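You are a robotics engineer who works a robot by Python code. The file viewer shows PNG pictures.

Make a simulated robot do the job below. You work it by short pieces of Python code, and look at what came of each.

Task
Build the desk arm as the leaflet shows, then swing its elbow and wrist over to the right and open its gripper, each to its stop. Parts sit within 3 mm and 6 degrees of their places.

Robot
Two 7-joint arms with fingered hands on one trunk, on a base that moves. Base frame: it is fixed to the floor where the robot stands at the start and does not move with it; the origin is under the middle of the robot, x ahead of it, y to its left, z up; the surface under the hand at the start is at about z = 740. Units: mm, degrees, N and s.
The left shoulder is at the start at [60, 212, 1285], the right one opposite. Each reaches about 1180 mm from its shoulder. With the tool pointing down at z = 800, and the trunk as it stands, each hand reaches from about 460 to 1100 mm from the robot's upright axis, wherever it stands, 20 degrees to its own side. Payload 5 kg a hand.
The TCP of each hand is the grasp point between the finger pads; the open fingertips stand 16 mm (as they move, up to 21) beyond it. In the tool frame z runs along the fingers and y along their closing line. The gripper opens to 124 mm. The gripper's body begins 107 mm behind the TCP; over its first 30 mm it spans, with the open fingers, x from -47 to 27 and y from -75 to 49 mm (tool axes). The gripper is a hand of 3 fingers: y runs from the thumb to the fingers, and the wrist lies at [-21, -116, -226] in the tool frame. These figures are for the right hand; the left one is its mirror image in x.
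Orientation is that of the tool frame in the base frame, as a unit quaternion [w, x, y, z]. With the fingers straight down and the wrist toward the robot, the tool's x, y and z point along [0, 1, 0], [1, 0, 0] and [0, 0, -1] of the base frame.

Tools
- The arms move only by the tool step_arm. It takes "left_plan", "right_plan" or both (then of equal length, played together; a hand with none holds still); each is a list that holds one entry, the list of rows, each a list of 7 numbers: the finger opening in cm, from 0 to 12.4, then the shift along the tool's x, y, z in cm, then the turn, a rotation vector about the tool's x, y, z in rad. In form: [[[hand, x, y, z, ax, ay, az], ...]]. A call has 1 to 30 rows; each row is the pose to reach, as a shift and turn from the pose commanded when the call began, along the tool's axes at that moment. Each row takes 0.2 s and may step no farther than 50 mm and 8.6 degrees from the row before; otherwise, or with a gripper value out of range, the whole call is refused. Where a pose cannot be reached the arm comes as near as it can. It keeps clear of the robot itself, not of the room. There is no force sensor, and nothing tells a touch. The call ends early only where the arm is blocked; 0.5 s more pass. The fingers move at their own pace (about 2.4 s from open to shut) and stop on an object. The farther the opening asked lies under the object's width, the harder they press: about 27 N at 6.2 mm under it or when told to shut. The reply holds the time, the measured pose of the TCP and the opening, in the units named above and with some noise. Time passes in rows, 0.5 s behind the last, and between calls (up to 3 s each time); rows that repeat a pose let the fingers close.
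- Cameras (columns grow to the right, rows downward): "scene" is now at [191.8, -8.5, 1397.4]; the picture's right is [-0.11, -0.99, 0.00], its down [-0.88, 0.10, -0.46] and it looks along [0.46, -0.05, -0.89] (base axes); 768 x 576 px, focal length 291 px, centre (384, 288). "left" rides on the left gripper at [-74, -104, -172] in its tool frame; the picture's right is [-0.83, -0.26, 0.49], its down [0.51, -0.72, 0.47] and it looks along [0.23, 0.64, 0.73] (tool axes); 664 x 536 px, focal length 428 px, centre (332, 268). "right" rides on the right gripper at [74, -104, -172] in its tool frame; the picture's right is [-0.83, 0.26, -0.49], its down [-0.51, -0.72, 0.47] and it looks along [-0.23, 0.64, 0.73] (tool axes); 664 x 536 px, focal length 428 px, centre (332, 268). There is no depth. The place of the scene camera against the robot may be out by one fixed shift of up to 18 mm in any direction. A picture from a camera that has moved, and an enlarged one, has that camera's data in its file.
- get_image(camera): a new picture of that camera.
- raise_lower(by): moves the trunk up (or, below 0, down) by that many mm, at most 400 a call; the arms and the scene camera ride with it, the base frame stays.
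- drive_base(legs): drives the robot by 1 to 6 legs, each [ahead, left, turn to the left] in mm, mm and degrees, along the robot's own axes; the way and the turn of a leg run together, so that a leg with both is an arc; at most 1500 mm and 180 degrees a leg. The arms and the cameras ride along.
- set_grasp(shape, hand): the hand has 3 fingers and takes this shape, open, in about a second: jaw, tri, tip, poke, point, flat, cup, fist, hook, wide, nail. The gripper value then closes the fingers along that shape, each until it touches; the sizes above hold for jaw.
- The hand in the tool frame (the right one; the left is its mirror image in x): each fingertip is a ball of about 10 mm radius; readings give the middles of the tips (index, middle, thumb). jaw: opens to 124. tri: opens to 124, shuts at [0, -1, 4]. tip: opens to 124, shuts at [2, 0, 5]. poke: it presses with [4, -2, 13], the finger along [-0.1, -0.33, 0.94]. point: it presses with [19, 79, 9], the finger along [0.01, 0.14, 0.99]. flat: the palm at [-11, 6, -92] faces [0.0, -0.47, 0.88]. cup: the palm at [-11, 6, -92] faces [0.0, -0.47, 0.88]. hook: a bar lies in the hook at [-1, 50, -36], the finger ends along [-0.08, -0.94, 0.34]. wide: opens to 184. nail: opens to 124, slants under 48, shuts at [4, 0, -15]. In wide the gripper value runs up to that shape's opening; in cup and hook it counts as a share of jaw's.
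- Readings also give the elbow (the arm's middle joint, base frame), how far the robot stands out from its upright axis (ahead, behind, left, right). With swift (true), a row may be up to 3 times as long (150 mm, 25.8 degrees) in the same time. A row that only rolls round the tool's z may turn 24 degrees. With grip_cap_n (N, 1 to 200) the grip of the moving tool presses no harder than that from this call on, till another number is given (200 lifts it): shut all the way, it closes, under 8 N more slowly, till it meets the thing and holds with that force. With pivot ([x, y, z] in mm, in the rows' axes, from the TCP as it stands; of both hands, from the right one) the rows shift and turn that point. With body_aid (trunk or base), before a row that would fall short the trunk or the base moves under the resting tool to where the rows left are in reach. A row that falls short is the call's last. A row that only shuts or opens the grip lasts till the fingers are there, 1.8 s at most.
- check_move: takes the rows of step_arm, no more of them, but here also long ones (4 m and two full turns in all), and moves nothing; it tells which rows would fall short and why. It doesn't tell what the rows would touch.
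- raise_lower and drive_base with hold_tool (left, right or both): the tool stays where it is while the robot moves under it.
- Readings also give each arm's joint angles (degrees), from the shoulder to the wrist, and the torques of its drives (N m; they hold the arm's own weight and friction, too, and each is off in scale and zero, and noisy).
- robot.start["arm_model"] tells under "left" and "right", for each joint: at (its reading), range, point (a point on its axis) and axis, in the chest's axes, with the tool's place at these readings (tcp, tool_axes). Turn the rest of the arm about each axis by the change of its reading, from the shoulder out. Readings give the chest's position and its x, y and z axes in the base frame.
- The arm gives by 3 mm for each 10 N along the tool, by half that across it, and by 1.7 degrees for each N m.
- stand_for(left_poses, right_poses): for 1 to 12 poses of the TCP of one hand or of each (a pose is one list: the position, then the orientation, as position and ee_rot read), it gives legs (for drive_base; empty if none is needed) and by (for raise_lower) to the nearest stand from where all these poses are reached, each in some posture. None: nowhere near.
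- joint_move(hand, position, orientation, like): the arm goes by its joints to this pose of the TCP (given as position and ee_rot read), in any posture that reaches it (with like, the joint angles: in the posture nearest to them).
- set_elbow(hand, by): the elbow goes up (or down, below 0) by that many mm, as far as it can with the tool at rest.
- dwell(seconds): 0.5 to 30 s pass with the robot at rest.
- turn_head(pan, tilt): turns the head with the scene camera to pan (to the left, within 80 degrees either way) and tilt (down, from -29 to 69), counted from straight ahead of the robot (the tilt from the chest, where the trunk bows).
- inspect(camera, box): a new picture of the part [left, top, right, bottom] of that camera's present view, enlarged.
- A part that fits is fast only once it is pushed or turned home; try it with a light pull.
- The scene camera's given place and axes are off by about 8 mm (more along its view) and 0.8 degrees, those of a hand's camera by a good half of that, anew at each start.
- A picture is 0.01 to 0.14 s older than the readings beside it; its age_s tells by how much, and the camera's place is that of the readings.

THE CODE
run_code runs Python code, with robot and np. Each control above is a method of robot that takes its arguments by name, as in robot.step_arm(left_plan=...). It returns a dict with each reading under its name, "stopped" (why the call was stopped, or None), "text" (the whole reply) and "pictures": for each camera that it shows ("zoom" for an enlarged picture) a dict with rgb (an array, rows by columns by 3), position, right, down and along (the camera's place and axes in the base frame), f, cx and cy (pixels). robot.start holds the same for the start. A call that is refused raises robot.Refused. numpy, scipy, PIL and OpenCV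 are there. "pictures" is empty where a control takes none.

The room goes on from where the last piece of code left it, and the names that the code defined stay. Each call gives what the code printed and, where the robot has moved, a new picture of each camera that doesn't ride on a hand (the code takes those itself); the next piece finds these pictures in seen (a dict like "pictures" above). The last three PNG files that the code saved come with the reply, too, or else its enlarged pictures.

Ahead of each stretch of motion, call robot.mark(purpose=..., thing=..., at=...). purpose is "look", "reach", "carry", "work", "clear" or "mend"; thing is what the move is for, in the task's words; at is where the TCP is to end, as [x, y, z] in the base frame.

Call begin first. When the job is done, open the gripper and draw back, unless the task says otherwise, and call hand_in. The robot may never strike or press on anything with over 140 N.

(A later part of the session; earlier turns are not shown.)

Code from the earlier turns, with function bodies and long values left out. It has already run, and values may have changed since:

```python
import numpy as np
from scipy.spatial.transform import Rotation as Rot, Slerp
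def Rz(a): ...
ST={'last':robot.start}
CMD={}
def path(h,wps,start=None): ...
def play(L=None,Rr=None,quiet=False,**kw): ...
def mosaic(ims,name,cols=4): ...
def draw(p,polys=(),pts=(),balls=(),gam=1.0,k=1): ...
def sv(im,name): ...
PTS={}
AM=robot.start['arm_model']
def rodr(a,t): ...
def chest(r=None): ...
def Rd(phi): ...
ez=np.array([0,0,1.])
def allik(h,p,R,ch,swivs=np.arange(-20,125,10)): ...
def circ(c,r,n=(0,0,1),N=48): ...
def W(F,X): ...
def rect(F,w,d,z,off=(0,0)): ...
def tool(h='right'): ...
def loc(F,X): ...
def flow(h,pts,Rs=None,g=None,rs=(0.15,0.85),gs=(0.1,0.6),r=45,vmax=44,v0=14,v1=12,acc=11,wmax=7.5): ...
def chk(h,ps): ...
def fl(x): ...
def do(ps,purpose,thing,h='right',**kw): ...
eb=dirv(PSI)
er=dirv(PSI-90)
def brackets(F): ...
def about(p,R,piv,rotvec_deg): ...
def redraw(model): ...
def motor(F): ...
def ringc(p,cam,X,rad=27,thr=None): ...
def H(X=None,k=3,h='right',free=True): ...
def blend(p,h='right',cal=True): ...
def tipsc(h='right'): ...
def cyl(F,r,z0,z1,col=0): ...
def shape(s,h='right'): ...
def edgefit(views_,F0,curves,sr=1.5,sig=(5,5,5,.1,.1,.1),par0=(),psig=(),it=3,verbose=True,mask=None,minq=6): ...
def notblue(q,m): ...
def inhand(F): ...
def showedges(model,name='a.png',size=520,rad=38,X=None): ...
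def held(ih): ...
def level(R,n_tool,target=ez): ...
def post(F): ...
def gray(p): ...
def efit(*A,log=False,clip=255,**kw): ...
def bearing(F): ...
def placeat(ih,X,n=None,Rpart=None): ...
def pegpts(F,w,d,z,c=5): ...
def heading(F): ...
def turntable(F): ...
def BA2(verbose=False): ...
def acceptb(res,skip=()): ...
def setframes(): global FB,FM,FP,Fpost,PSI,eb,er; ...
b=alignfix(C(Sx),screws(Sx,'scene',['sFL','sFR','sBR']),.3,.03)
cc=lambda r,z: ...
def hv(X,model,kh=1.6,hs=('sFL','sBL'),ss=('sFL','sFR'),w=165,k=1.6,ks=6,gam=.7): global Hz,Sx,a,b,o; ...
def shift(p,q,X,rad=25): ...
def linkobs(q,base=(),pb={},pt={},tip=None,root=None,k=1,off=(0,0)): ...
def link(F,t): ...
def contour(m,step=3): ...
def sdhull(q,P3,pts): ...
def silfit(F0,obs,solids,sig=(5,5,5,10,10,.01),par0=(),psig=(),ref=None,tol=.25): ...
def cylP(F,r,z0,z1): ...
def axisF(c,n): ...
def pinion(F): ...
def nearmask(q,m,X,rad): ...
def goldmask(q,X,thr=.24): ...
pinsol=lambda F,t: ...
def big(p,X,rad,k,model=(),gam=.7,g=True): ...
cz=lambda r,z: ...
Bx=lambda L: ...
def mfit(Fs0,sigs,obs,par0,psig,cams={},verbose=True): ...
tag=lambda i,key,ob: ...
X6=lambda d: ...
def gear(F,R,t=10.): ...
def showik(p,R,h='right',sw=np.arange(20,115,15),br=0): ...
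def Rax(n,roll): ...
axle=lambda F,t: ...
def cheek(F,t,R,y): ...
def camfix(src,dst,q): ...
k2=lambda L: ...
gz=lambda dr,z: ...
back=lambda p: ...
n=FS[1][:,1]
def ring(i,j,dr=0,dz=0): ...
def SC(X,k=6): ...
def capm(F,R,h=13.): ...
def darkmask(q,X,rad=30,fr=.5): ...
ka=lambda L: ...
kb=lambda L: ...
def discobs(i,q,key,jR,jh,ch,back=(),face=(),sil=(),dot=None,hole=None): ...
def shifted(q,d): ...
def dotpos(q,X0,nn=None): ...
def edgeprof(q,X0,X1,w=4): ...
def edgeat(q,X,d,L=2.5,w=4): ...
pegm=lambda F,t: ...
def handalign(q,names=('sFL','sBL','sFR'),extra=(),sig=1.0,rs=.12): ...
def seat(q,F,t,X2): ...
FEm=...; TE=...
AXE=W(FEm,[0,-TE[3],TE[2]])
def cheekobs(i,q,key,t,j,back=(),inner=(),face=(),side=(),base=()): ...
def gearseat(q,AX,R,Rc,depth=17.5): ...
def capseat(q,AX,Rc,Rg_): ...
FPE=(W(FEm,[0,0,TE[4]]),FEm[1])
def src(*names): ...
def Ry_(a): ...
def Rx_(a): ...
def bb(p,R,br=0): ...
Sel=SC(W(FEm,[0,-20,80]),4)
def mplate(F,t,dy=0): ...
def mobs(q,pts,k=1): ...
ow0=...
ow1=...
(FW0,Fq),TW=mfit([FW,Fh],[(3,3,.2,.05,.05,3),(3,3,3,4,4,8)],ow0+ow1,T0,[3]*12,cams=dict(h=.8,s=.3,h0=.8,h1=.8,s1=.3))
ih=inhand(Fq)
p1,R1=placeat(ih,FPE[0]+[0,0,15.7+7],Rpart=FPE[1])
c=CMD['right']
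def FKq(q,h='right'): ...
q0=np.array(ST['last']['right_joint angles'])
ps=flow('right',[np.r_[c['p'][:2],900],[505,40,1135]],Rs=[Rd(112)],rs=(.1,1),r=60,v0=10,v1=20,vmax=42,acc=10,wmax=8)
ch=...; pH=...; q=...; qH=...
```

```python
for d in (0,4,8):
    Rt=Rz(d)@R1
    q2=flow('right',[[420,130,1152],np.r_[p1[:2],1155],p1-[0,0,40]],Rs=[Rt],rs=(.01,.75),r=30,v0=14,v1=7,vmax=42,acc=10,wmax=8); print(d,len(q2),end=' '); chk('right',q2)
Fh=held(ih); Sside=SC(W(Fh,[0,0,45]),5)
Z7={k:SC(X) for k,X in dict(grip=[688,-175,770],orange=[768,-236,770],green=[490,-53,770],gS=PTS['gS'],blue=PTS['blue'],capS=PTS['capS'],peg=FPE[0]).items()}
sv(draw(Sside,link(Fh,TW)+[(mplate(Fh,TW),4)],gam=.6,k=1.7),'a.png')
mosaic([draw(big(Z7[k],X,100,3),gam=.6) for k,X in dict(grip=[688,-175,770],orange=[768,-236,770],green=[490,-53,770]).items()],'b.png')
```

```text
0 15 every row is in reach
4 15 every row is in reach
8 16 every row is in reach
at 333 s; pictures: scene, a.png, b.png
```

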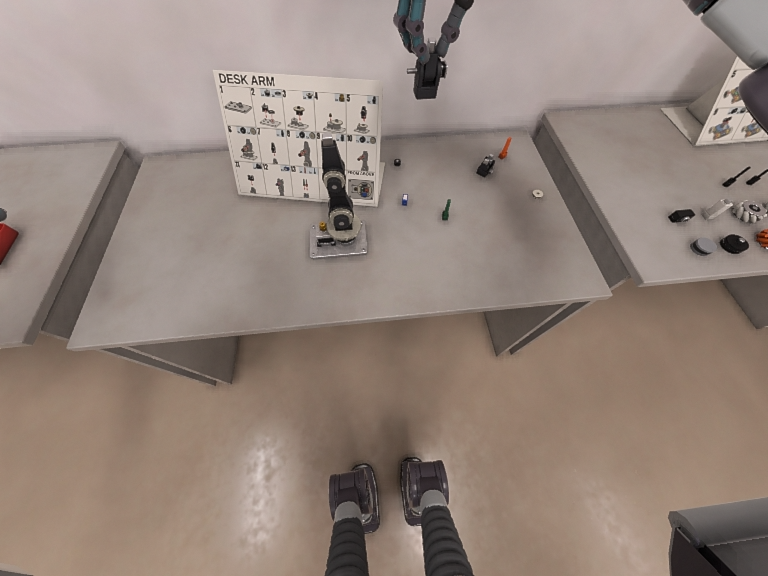

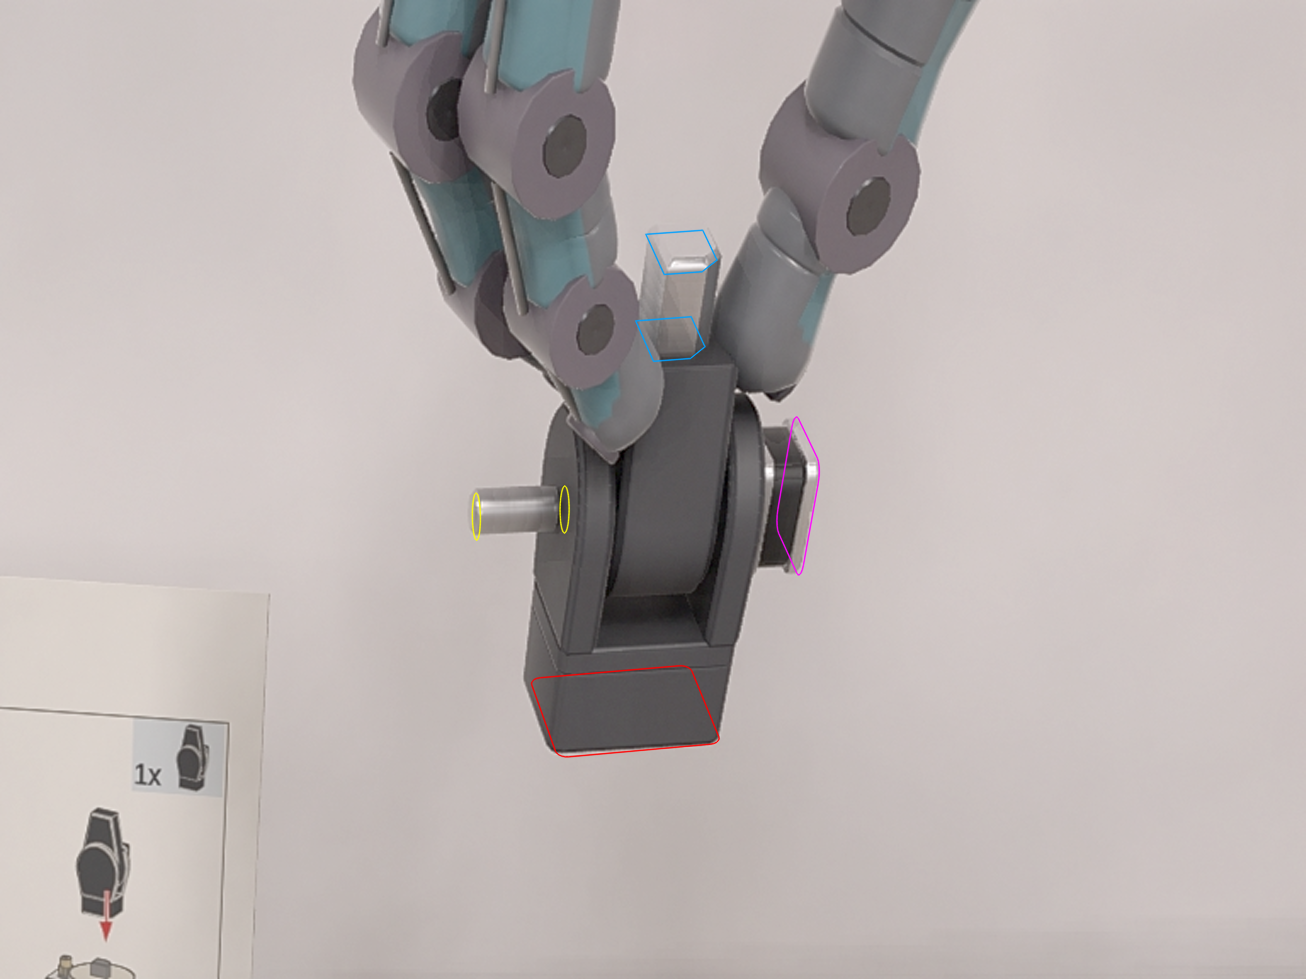

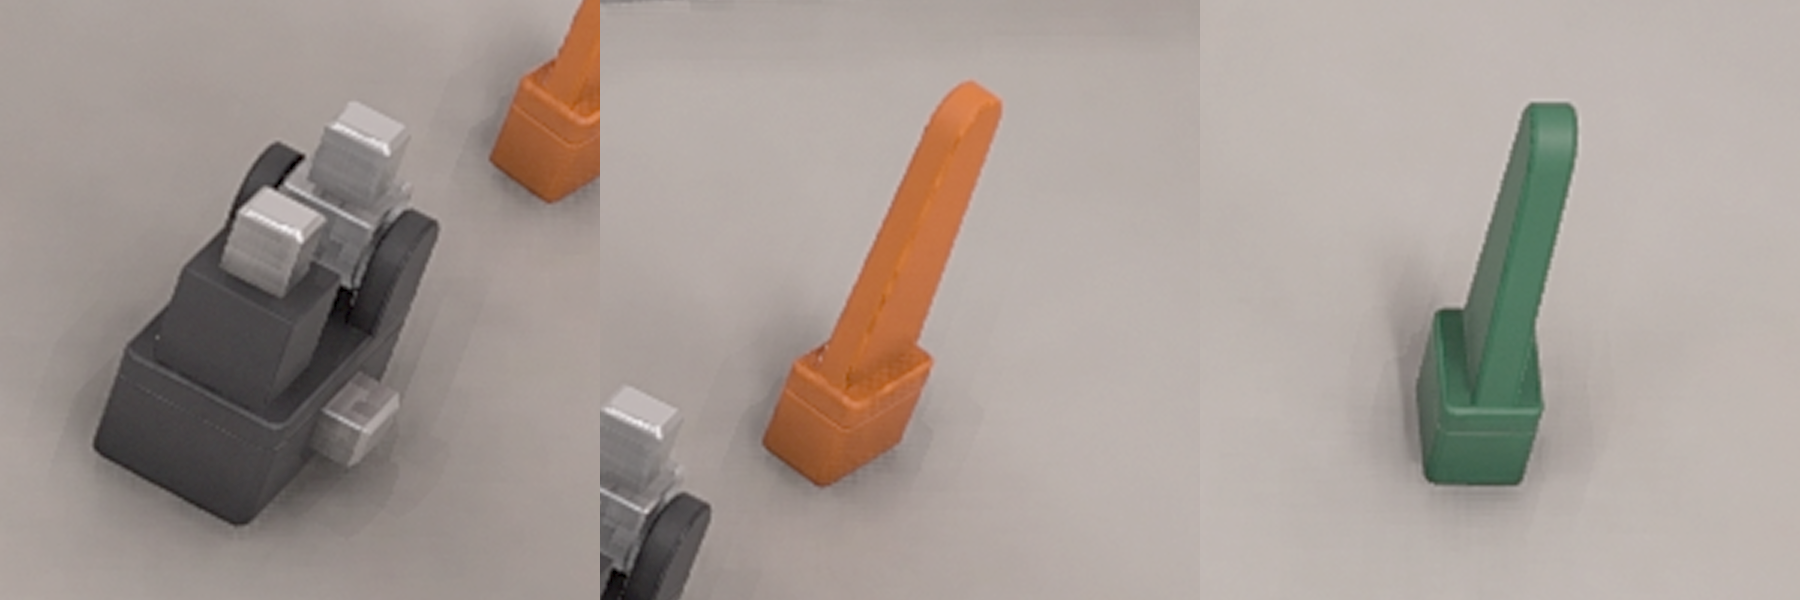

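```python
do(q,'carry','wrist link'); print(ST['last']['right_fingertips'],ST['last']['right_elbow'])
Fh=held(ih)
hv(W(Fh,[0,0,15]),link(Fh,TW)+[(mplate(Fh,TW),4)]+link(FEm,TE)[1:3],kh=1.5,hs=(),ss=(),ks=4.5,w=150,gam=.55)
```

```text
every row is in reach
right tcp [ 383.03  213.45 1131.6 ] err [0.36 2.17 1.47] (read [0.13 0.42 0.38] ) aerr [ 0.23 -0.05 -0.14] w 18.2 q [ 121.   11.  -95.   69.  129. -112. -123.]
[[12.5, 18.5, 4.8], [-12.0, 18.1, 4.1], [0.6, -16.9, 3.3]] [297.5, -132.2, 1351.6]
at 336 s; pictures: scene, a.png, b.png
```

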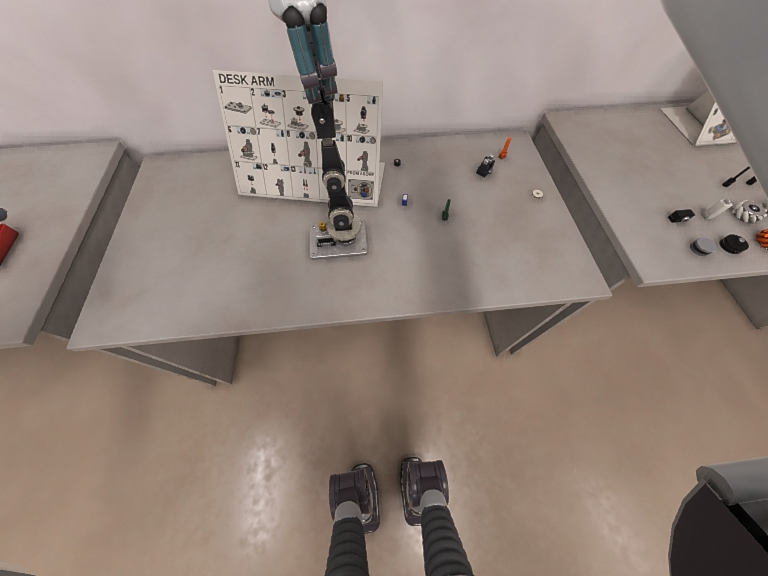

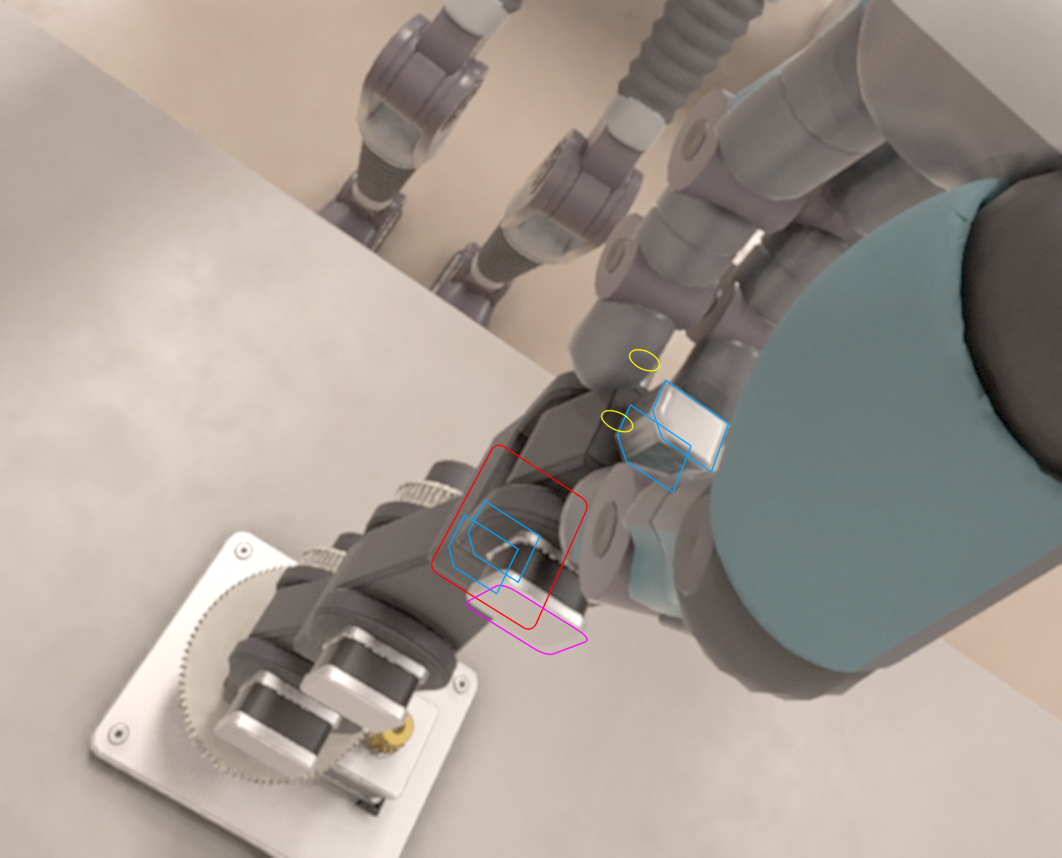

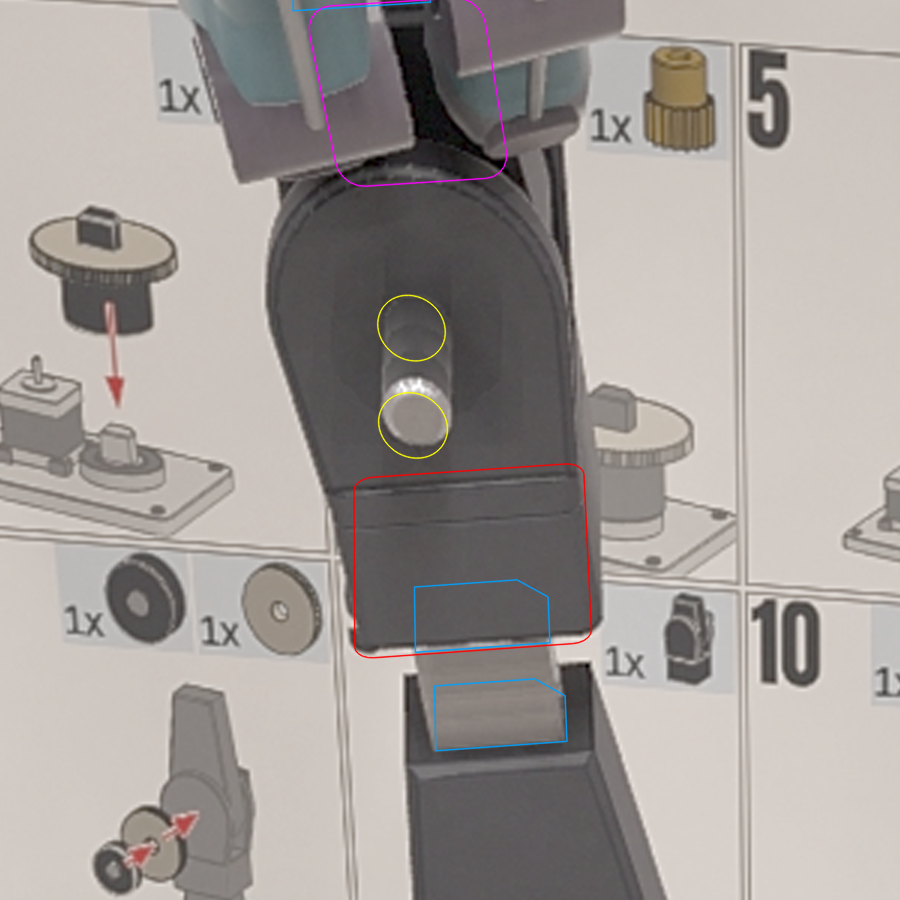

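```python
print([k for k in PTS])
Hh=H(W(Fh,[0,0,10]),1.5); Hh2=handalign(Hh,('sFR','sBR','sFL'),sig=1.0,rs=.12)
Hq=camfix(Hh,Hh2,H(W(Fh,[0,10,5]),3))
A=big(Hq,W(Fh,[0,10,5]),262,2); B=big(b,W(Fh,[0,-10,15]),125,4)
def beam(F,z0,w0,z1,w1,d): return [(rect(F,w1,d,z1),1)]+[(W(F,[[sx*w0/2,sy*d/2,z0],[sx*w1/2,sy*d/2,z1]]),1) for sx in(-1,1) for sy in (-1,1)]
sv(draw(A,[],gam=.45),'a.png'); sv(draw(B,[],gam=.5),'b.png')
sv(draw(A,link(Fh,TW)+[(mplate(Fh,TW),4),(cheek(FEm,TE,23.7,18.2),1),(cheek(FEm,TE,23.7,-18.2),1)],gam=.45),'c.png')
```

```text
['capM', 'capS', 'frameTR', 'gL', 'gM', 'gS', 'leafTR', 'lefttip0_0', 'lefttip1_0', 'lefttip2_0', 'pinion', 'righttip0_0', 'righttip0_1', 'righttip1_0', 'righttip1_1', 'righttip2_0', 'sBL', 'sBR', 'sFL', 'sFR', 'capL', 'blue', 'm1tip', 'm2tip', 'shAx']
cam shift [ 1.81 -0.1   0.94 -0.   -0.09 -0.04] res [ 0.12  0.   -0.15  0.02  0.02 -0.03]
at 336 s; pictures: a.png, b.png, c.png
```

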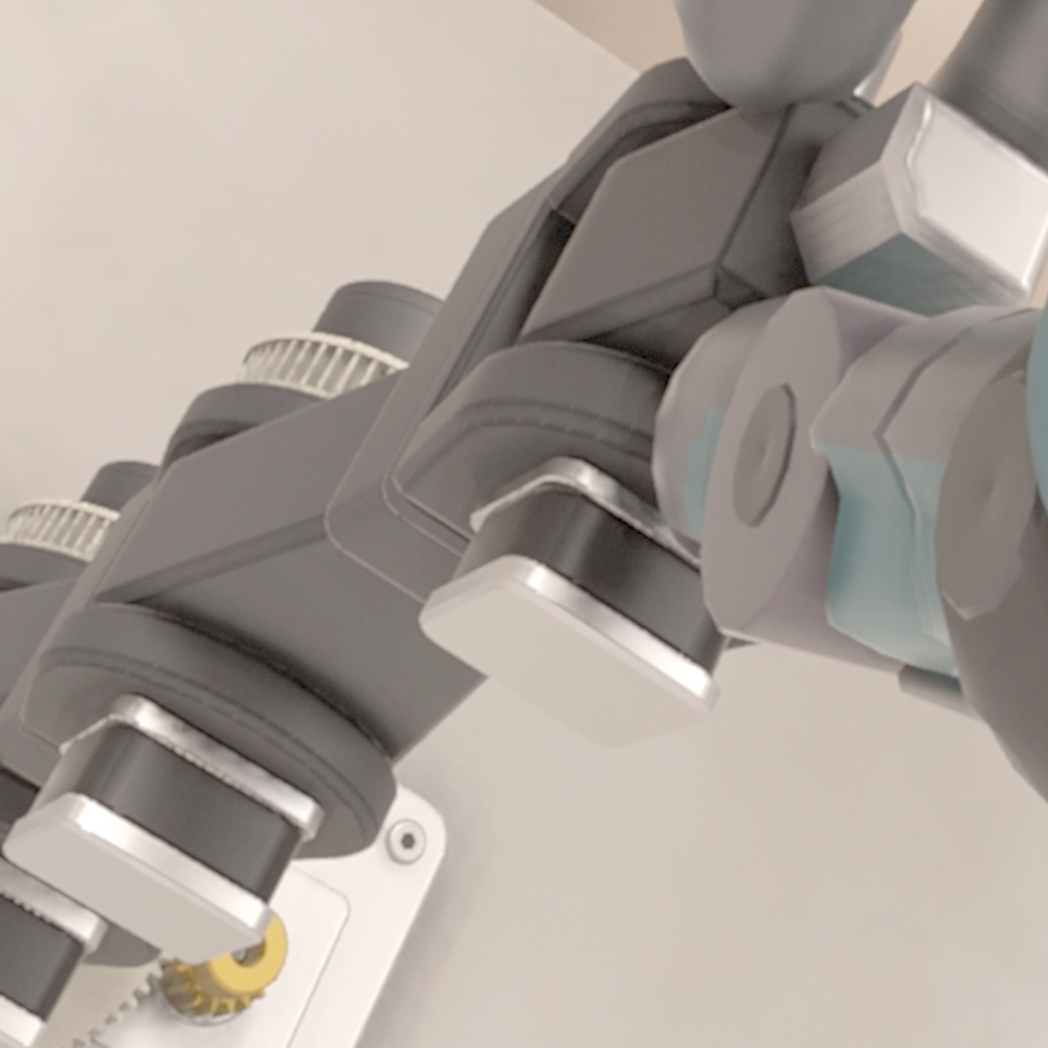

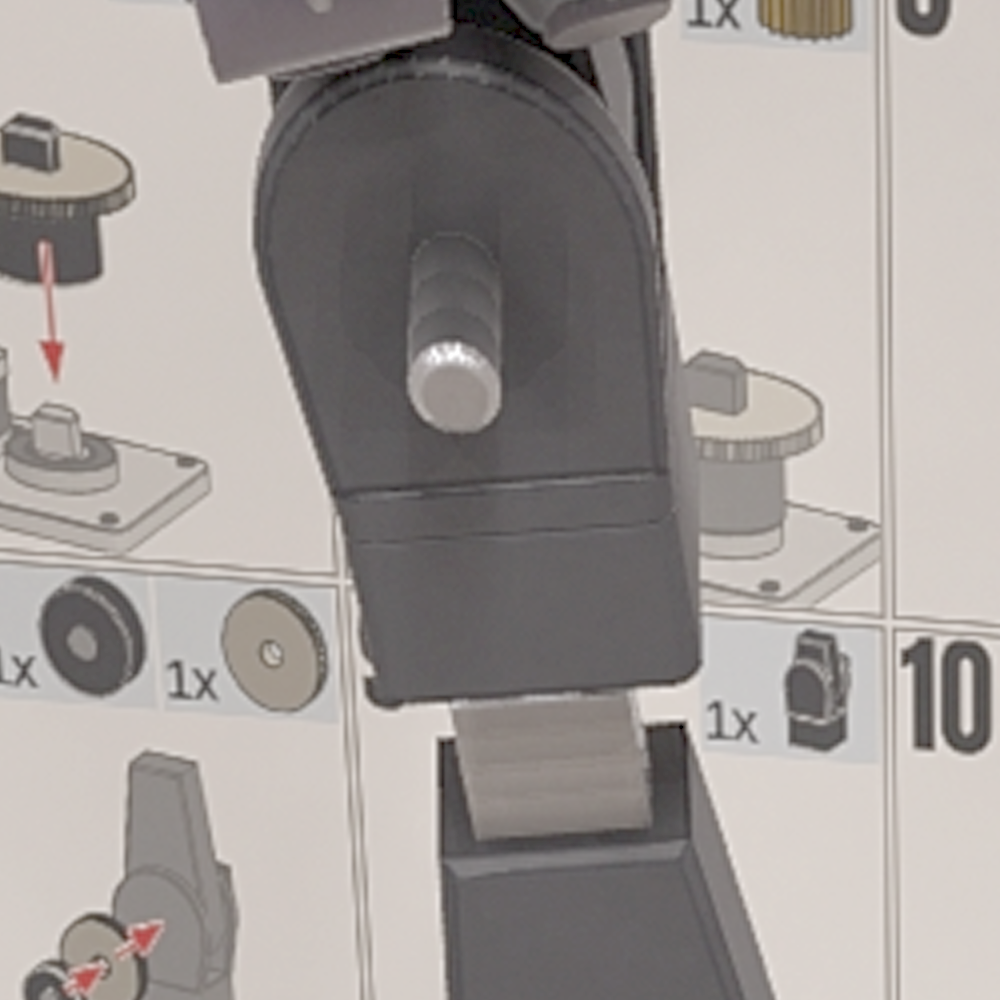

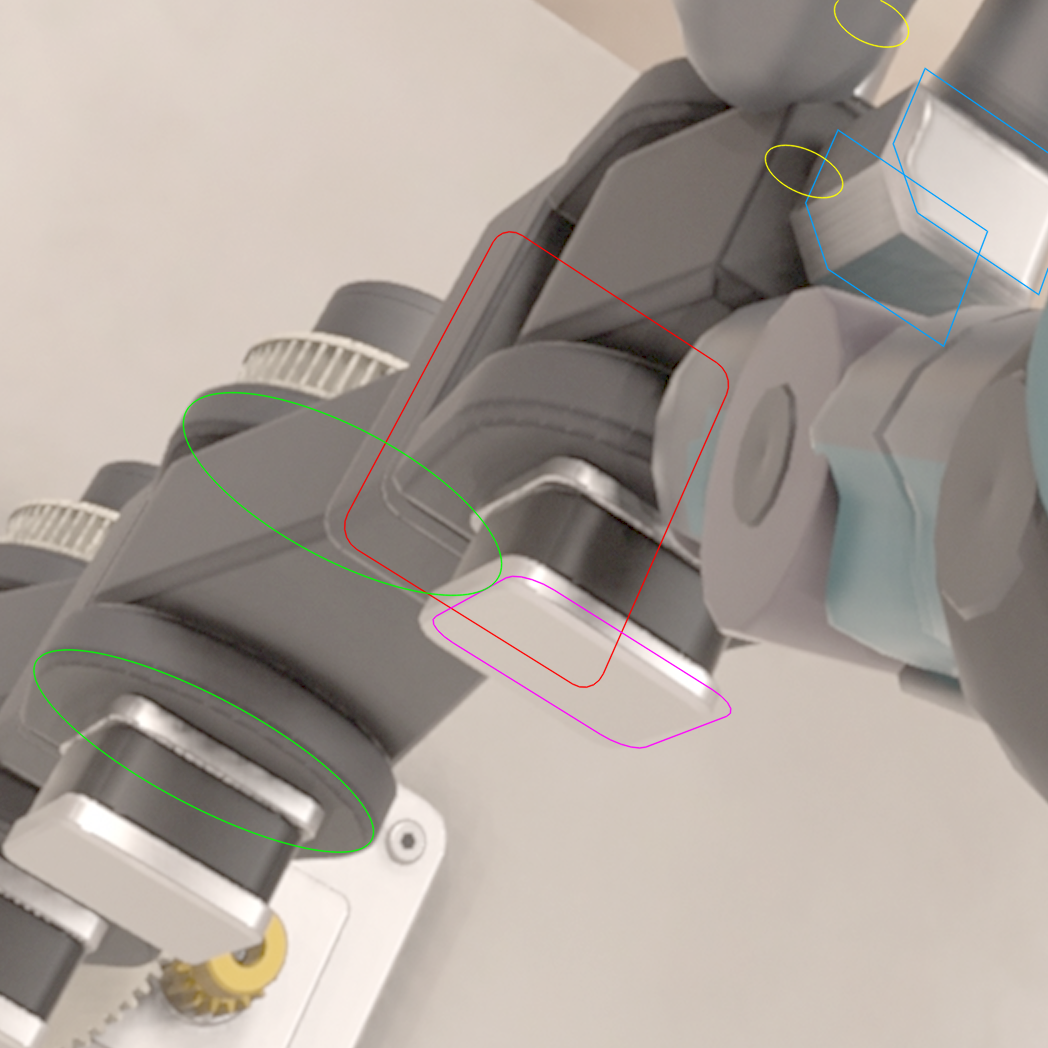

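```python
ow2=tag(2,'h2',linkobs(A,base=[(490,225),(440,312),(385,410),(328,510),(333,543),(375,573),(420,600)],pb={2:(792,215),3:(812,282)},pt={1:(917,86),2:(882,160),3:(902,232),4:(1025,305)})+mobs(A,[(424,632),(510,686),(590,740),(620,746),(670,728),(714,706)]))
ow2+=tag(2,'s2',linkobs(B,base=[(410,702),(450,699),(550,693),(650,686),(690,679),(700,655)],tip=(455,392)))
oel=[(3,A,lambda F,p:cheek(F,TE,p[12]-1.1,-p[14]),[(45,668),(110,660),(200,703),(290,765),(350,815)],'h2'),
     (3,A,lambda F,p:cheek(F,TE,p[12]-.2,p[14]-.6),[(190,408),(205,392),(240,384),(300,392)],'h2'),
     (3,A,lambda F,p:cheek(F,TE,p[12],-p[13]),[(100,603),(160,608),(250,648),(330,705),(385,757)],'h2')]
oel+=[(3,B,(lambda i,z:lambda F,p:pegpts(F,TE[5],TE[6],z,TE[8])[i])(i,z),[uv],'s2') for i,z,uv in [(0,TE[4],(476,838)),(1,TE[4],(651,826)),(0,TE[7]-1,(452,708)),(1,TE[7]-1,(636,697))]]
Fs0=(np.array([505,40,1135.])+Rd(112)@ih[0],Rd(112)@ih[1])
ow3=tag(4,'s3',linkobs(Sside,base=[(554,751),(600,748),(660,743),(712,739),(526,682),(538,718)],tip=(472,512),k=1.7)+mobs(Sside,[(818,480),(800,570)],1.7))
(FW0,F1,F2,FE2,F4),pp=mfit([FW0,Fq,Fh,FEm,Fs0],[(3,3,.2,.05,.05,3),(3,3,3,4,4,8),(3,3,3,2,2,2),(.3,.3,.3,.15,.2,.3),(2,2,2,.5,.5,.5)],ow0+ow1+ow2+oel+ow3,np.r_[TW,23.7,12.7,18.4],[3]*12+[.3,.4,.4],cams=dict(h=.8,s=.3,h0=.8,h1=.8,s1=.3,h2=.8,s2=.3,s3=.3))
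TW=pp[:12]; FP2=(W(FE2,[0,0,TE[4]]),FE2[1])
print('rel',loc(FP2,F2[0]),np.degrees(Rot.from_matrix(FP2[1].T@F2[1]).as_rotvec()),'peg moved',FP2[0]-FPE[0],'link vs held',F2[0]-Fh[0])
sv(draw(A,link(F2,TW)+[(mplate(F2,TW),4),(cheek(FE2,TE,22.6,18.2),1),(cheek(FE2,TE,22.6,-18.2),1)],gam=.45),'a.png'); sv(draw(B,link(F2,TW)+link(FE2,TE)[1:3],gam=.5),'b.png')
```

```text
pose 0 [637.82  32.97 740.51] head -167.55 axis [ 0.02 -0.01 57.3 ] sd [0.38 0.51 0.21 0.05 0.05 0.19]
pose 1 [640.22  30.46 764.69] head -173.05 axis [-0.69  0.65 57.29] sd [0.36 0.89 0.89 0.25 0.18 0.32]
pose 2 [ 381.33  211.81 1055.82] head 12.59 axis [ 0.77  1.   57.29] sd [0.31 0.37 0.33 0.24 0.19 0.33]
pose 3 [379.98 213.1  918.93] head 12.71 axis [ 0.08 -0.02 57.3 ] sd [0.25 0.27 0.26 0.14 0.14 0.25]
pose 4 [ 505.01   44.32 1062.5 ] head -73.98 axis [-0.74 -1.5  57.28] sd [2.22 0.68 1.34 0.35 0.64 0.43]
par [31.25 39.27 41.49 38.42 71.35 15.82 11.69 86.96  3.98 32.8  41.07 11.04 23.68 12.37 19.86] sd [0.32 0.39 0.25 0.22 0.29 0.12 0.15 0.26 0.09 0.17 0.31 0.1  0.22 0.2  0.13]
cams {'h': array([ 0.17,  0.65, -0.91]), 's': array([-0.12, -0.18, -0.14]), 'h0': array([0.78, 0.93, 0.51]), 'h1': array([ 0.38, -0.17,  0.72]), 's1': array([-0.06,  0.03, -0.07]), 'h2': array([0.62, 0.15, 0.84]), 's2': array([-0.06, -0.02, -0.09]), 's3': array([ 0.04, -0.02, -0.04])}
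res [ 0.07  0.12  0.05  0.07 -0.16 -0.18  0.09  0.22 -0.85 -0.2  -0.47 -0.06 -0.06 -0.17  0.04  0.2  -0.08  0.33 -0.2  -0.06  0.13 -0.37 -0.06  0.11 -0.07 -0.
 -0.03 -0.09  0.24  0.5  -0.64 -0.01  0.17  0.14  0.09 -0.66  0.17  0.39  0.18 -0.28 -0.24 -0.29  0.28 -0.12 -0.17  0.1  -0.48 -0.38  0.08 -0.    0.64  0.
 -0.21 -0.17  0.02  0.02 -0.12  0.21  0.32  0.33  0.23 -0.24 -0.17  0.61 -0.33  0.66  0.07 -0.29  0.2  -0.65  0.24 -0.26 -0.27  0.39 -0.09  0.26 -0.46 -0.38
  0.17 -0.12  0.05  0.11  0.14 -0.05 -0.16 -0.13  0.07 -0.71 -0.02 -0.4   0.53 -0.38 -0.09  0.52  0.11  0.28 -0.2   0.05 -0.07 -0.04  0.2  -0.57 -0.49 -0.03
  0.08 -0.95 -0.23 -0.13  0.02  0.17  0.47 -0.08  0.01 -0.11  0.17 -0.03  0.03  0.22 -0.15 -0.07 -0.01  0.15  0.01  0.19  0.02  0.03 -0.01  0.11 -0.06 -0.2
 -0.36 -0.08 -0.05  0.22 -0.31 -0.08  0.84 -0.09  0.14 -0.18  0.24  0.62 -0.45 -0.19 -0.16  0.07  0.18  0.08 -0.   -0.07  0.06 -0.17  1.33 -0.   -1.02 -0.01
  0.26 -0.14 -0.04  0.29 -0.24  0.73  0.39 -0.42 -0.01  0.35  0.12  0.34  0.11 -0.07 -0.05 -0.68 -0.21  0.26 -0.06 -0.2  -0.17  0.07  0.23  0.09  0.    0.3
  0.38]
rel [ 1.48  0.86 23.48] [-0.9  -0.83 -0.11] peg moved [-0.11  0.02  0.01] link vs held [ 1.09 -1.23  0.79]
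at 336 s; pictures: a.png, b.png
```

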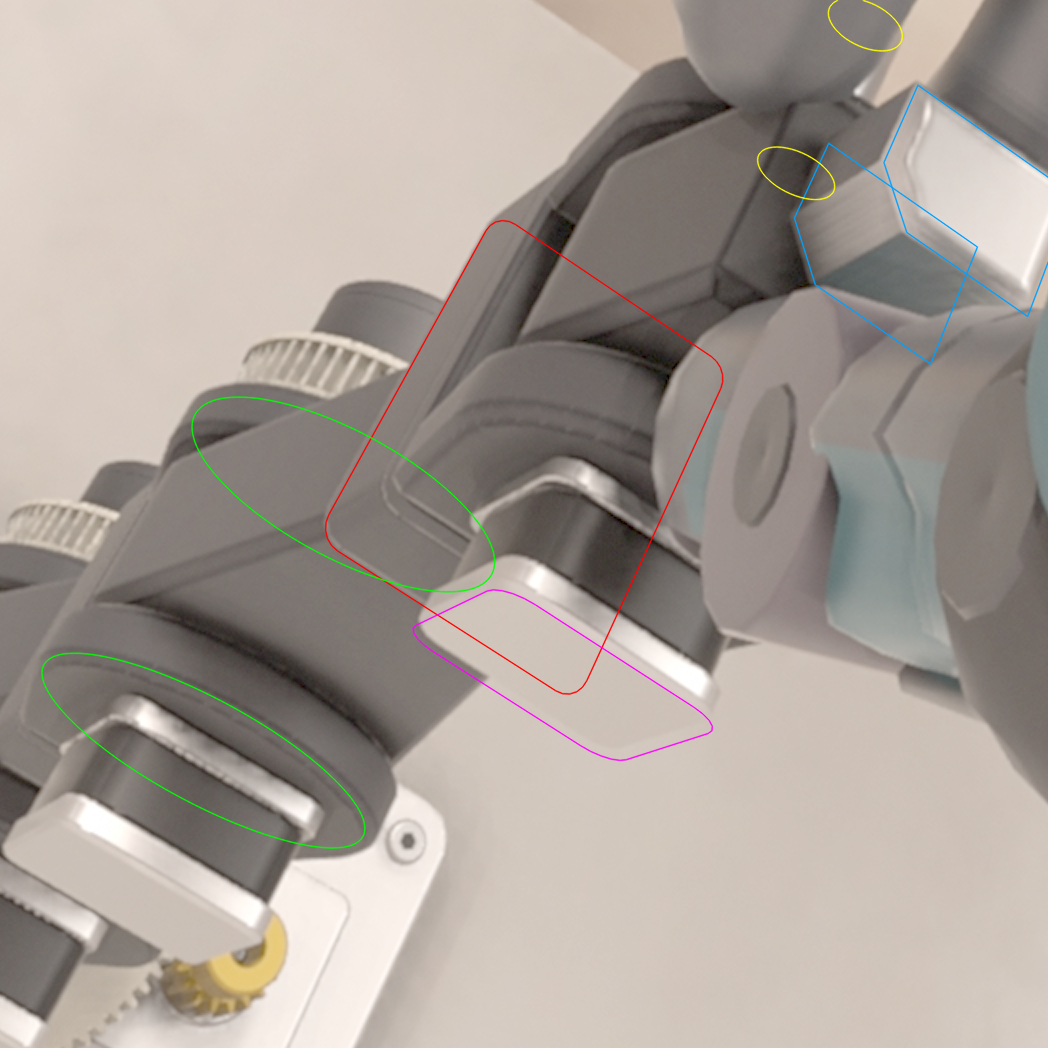

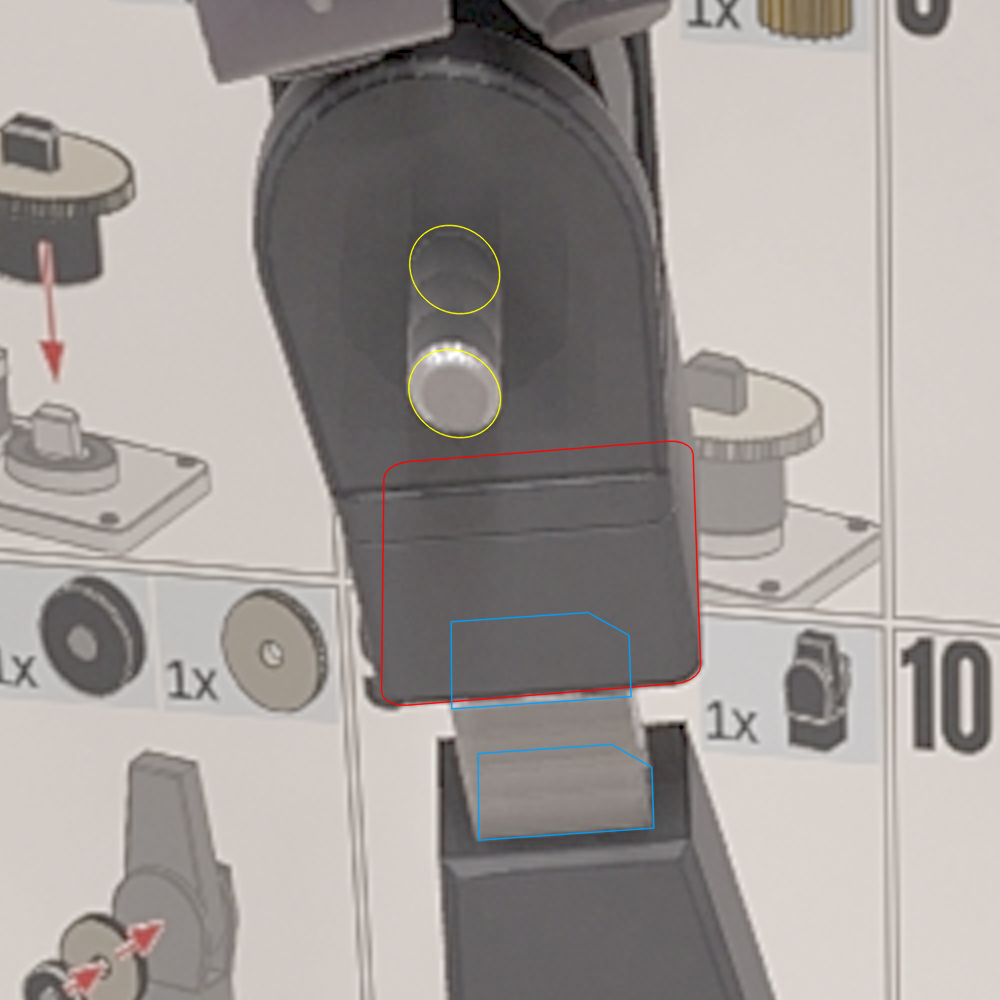

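```python
F2c=(F2[0]-.15*er-.1*eb,F2[1]); ih=inhand(F2c)
pa,Ra=placeat(ih,FP2[0]+[0,0,18],Rpart=FP2[1]); print(pa)
do(path('right',[dict(p=pa,R=Ra,n=2),dict(p=pa-[0,0,8],v=2.7)]),'carry','wrist link')
Fh=held(ih)
hv(W(Fh,[0,0,25]),link(Fh,TW)+[(mplate(Fh,TW),4)]+pegm(FE2,TE),kh=1.5,hs=(),ss=(),ks=4.5,w=150,gam=.55)
print(ST['last']['right_fingertips'])
```

```text
[ 380.71  211.1  1124.63]
every row is in reach
right tcp [ 381.48  212.25 1114.93] err [ 0.77  1.15 -1.7 ] (read [-1.21 -0.5  -1.93] ) aerr [ 0.12 -0.1  -0.09] w 18.3 q [ 120.   12.  -95.   70.  127. -110. -123.]
[[12.5, 18.5, 4.8], [-12.0, 18.1, 4.1], [0.6, -16.9, 3.3]]
at 338 s; pictures: scene, a.png, b.png
```

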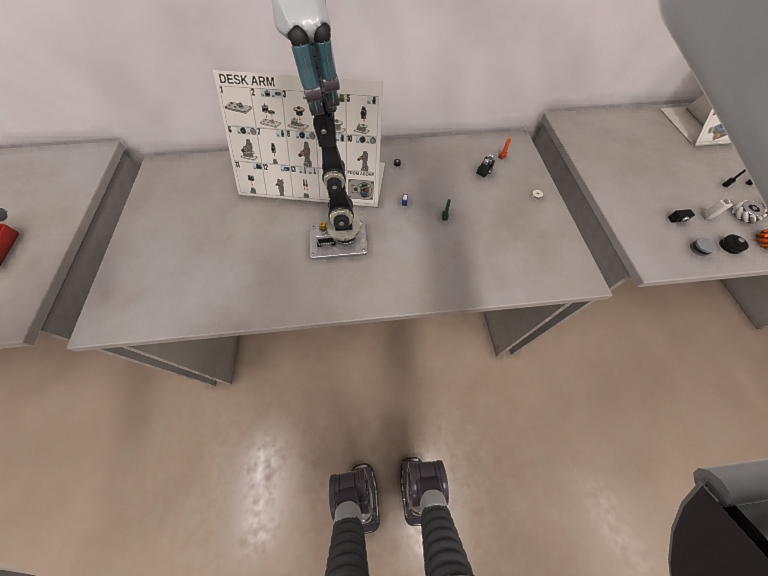

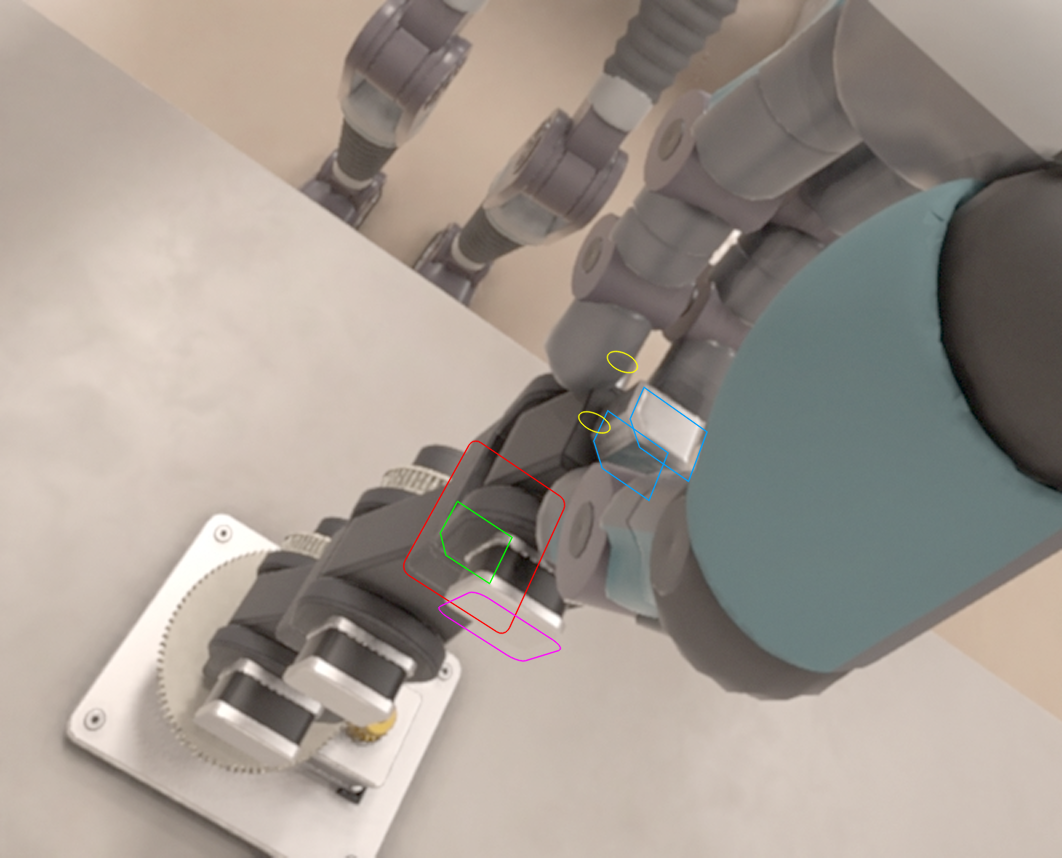

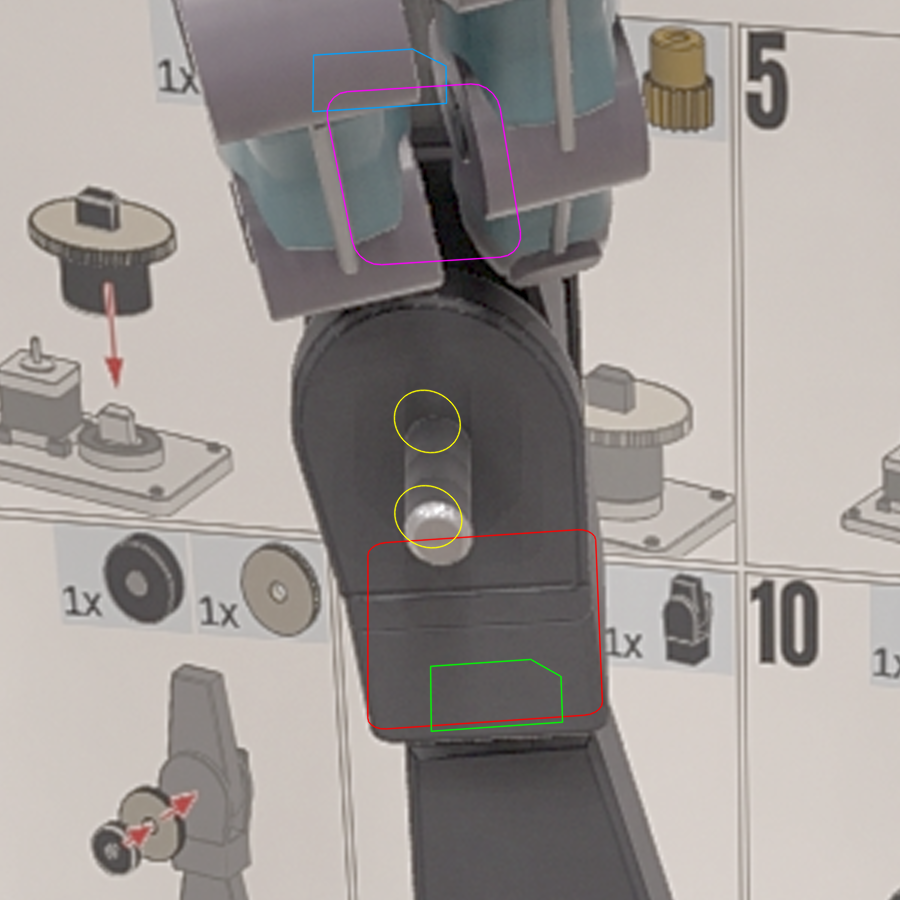

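```python
def beamx(q):
    out=[]
    for z,w in ((105,13.2),(85,16.3)):
        out.append([edgeat(q,W(FE2,[s*w,y,z]),er,3,3) for s,y in ((-1,-11),(1,11))])
    out.append([edgeat(q,AXE-2*n+s*12.7*er,er,3,1) for s in (-1,1)])
    return out
Sn=SC(W(FE2,[0,-10,100]),4)
for nm,q in (('Sel',Sel),('peg',Z7['peg']),('now',Sn)): print(nm,beamx(q))
md=link(FE2,TE)[1:3]+[(circ(AXE-4.4*n,13,n),3)]
mosaic([draw(big(q,W(FE2,[0,-10,100]),170*q['f']/Sn['f'],2.5*Sn['f']/q['f']),md,gam=.55) for q in (Sel,Sn)],'a.png')
print([np.round(np.array(robot.get_image(camera='right')['right_position'])-CMD['right']['p'],1) if 'right_position' in robot.get_image(camera='right') else tool()[0]-CMD['right']['p'] for i in range(3)])
```

```text
Sel [[np.float64(0.47), np.float64(-0.12)], [np.float64(0.82), np.float64(1.45)], [np.float64(-2.18), np.float64(2.12)]]
peg [[np.float64(0.08), np.float64(0.2)], [np.float64(0.34), np.float64(1.36)], [np.float64(-2.08), np.float64(2.29)]]
now [[np.float64(-0.94), np.float64(0.18)], [np.float64(0.94), np.float64(-0.5)], [np.float64(-2.12), np.float64(2.31)]]
[array([ 0.77,  1.15, -1.7 ]), array([ 0.77,  1.15, -1.7 ]), array([ 0.77,  1.15, -1.7 ])]
at 338 s; pictures: a.png
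```

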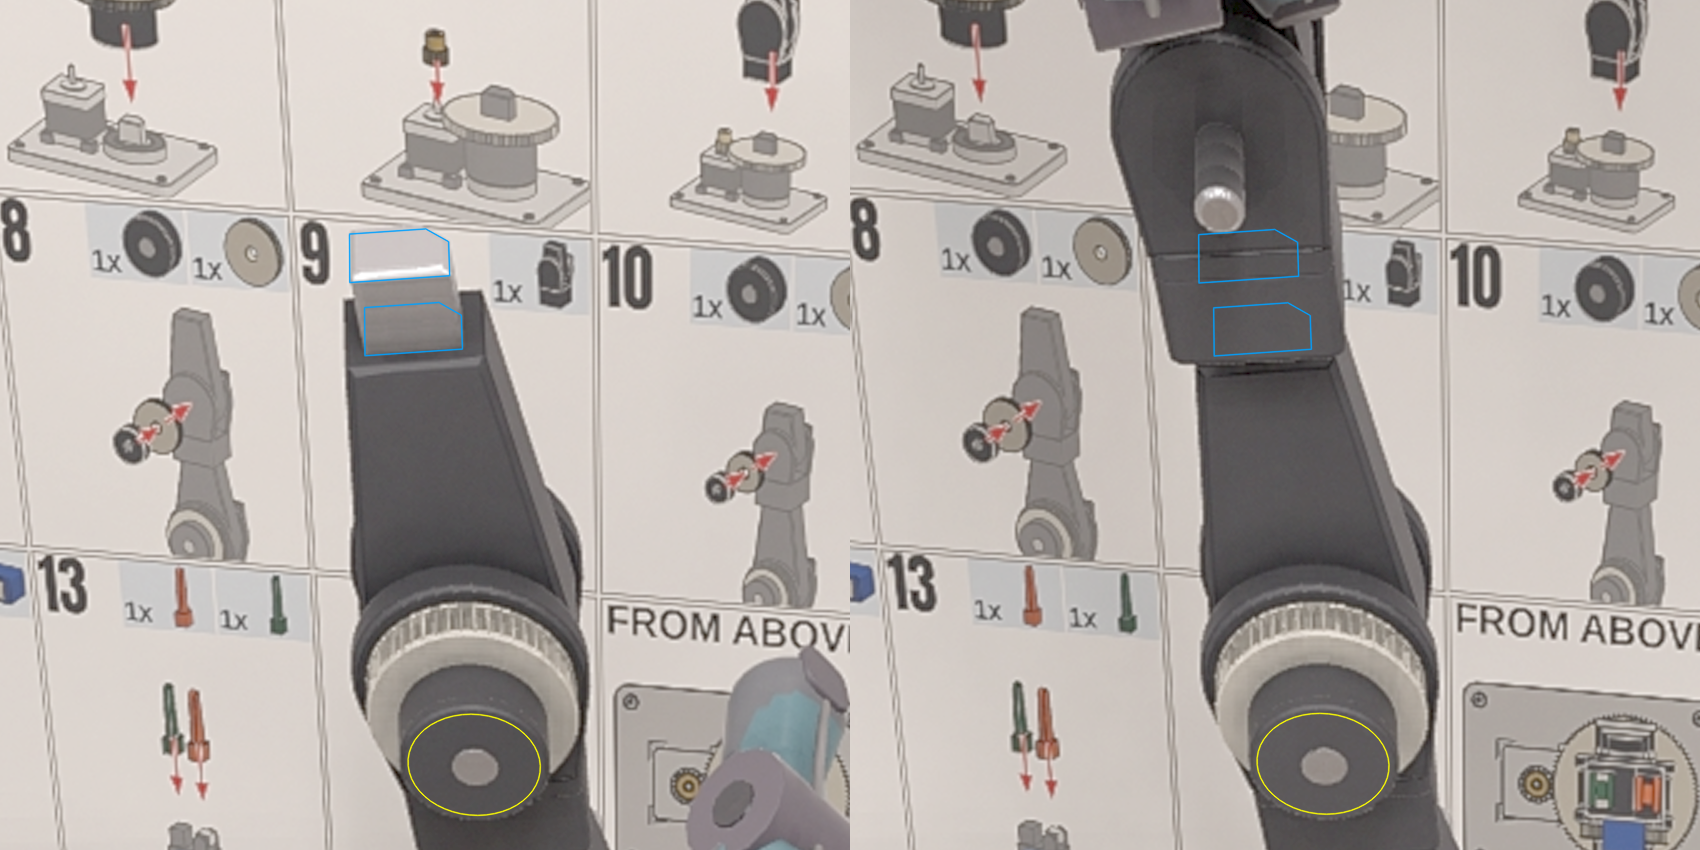

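```python
p0=CMD['right']['p'].copy(); FWm=(FP2[0].copy(),FP2[1]); Xv=W(FWm,[0,-20,10])
Xref=AXE+17.8*n+21*ez
def seatw(q): return edgeat(q,W(FWm,[0,-TW[3]+.6,TW[2]-4]),ez,3,2),edgeat(q,W(FWm,[0,-TW[1]/2,0]),ez,3,6),edgeat(q,Xref,ez,2,3)
do(path('right',[dict(p=p0-[0,0,10],v=4)]),'carry','wrist link'); Sa=SC(Xv,4.5); print(seatw(Sa))
do(path('right',[dict(p=p0-[0,0,16.5],v=3.3)]),'work','wrist link'); Sb=SC(Xv,4.5); print(seatw(Sb))
print(ST['last']['right_fingertips'])
mosaic([draw(big(q,W(FWm,[0,-20,25]),120,3),link(FWm,TW),gam=.5) for q in (Sa,Sb)],'a.png')
```

```text
every row is in reach
right tcp [ 380.26  213.01 1109.04] err [-0.45  1.9   2.41] (read [0.29 1.8  2.47] ) aerr [ 0.05 -0.12 -0.12] w 18.3 q [ 120.   12.  -96.   70.  128. -110. -123.]
(np.float64(1.24), np.float64(1.06), np.float64(-0.13))
every row is in reach
right tcp [ 379.81  211.85 1108.34] err [-0.9   0.74  8.21] (read [0.49 0.7  7.57] ) aerr [ 0.11 -0.18 -0.2 ] w 18.5 q [ 120.   12.  -96.   70.  127. -110. -123.]
(np.float64(0.73), np.float64(0.6), np.float64(-0.53))
[[12.4, 18.0, 4.1], [-12.0, 18.1, 4.1], [1.4, -16.2, 1.4]]
at 339 s; pictures: scene, a.png
```

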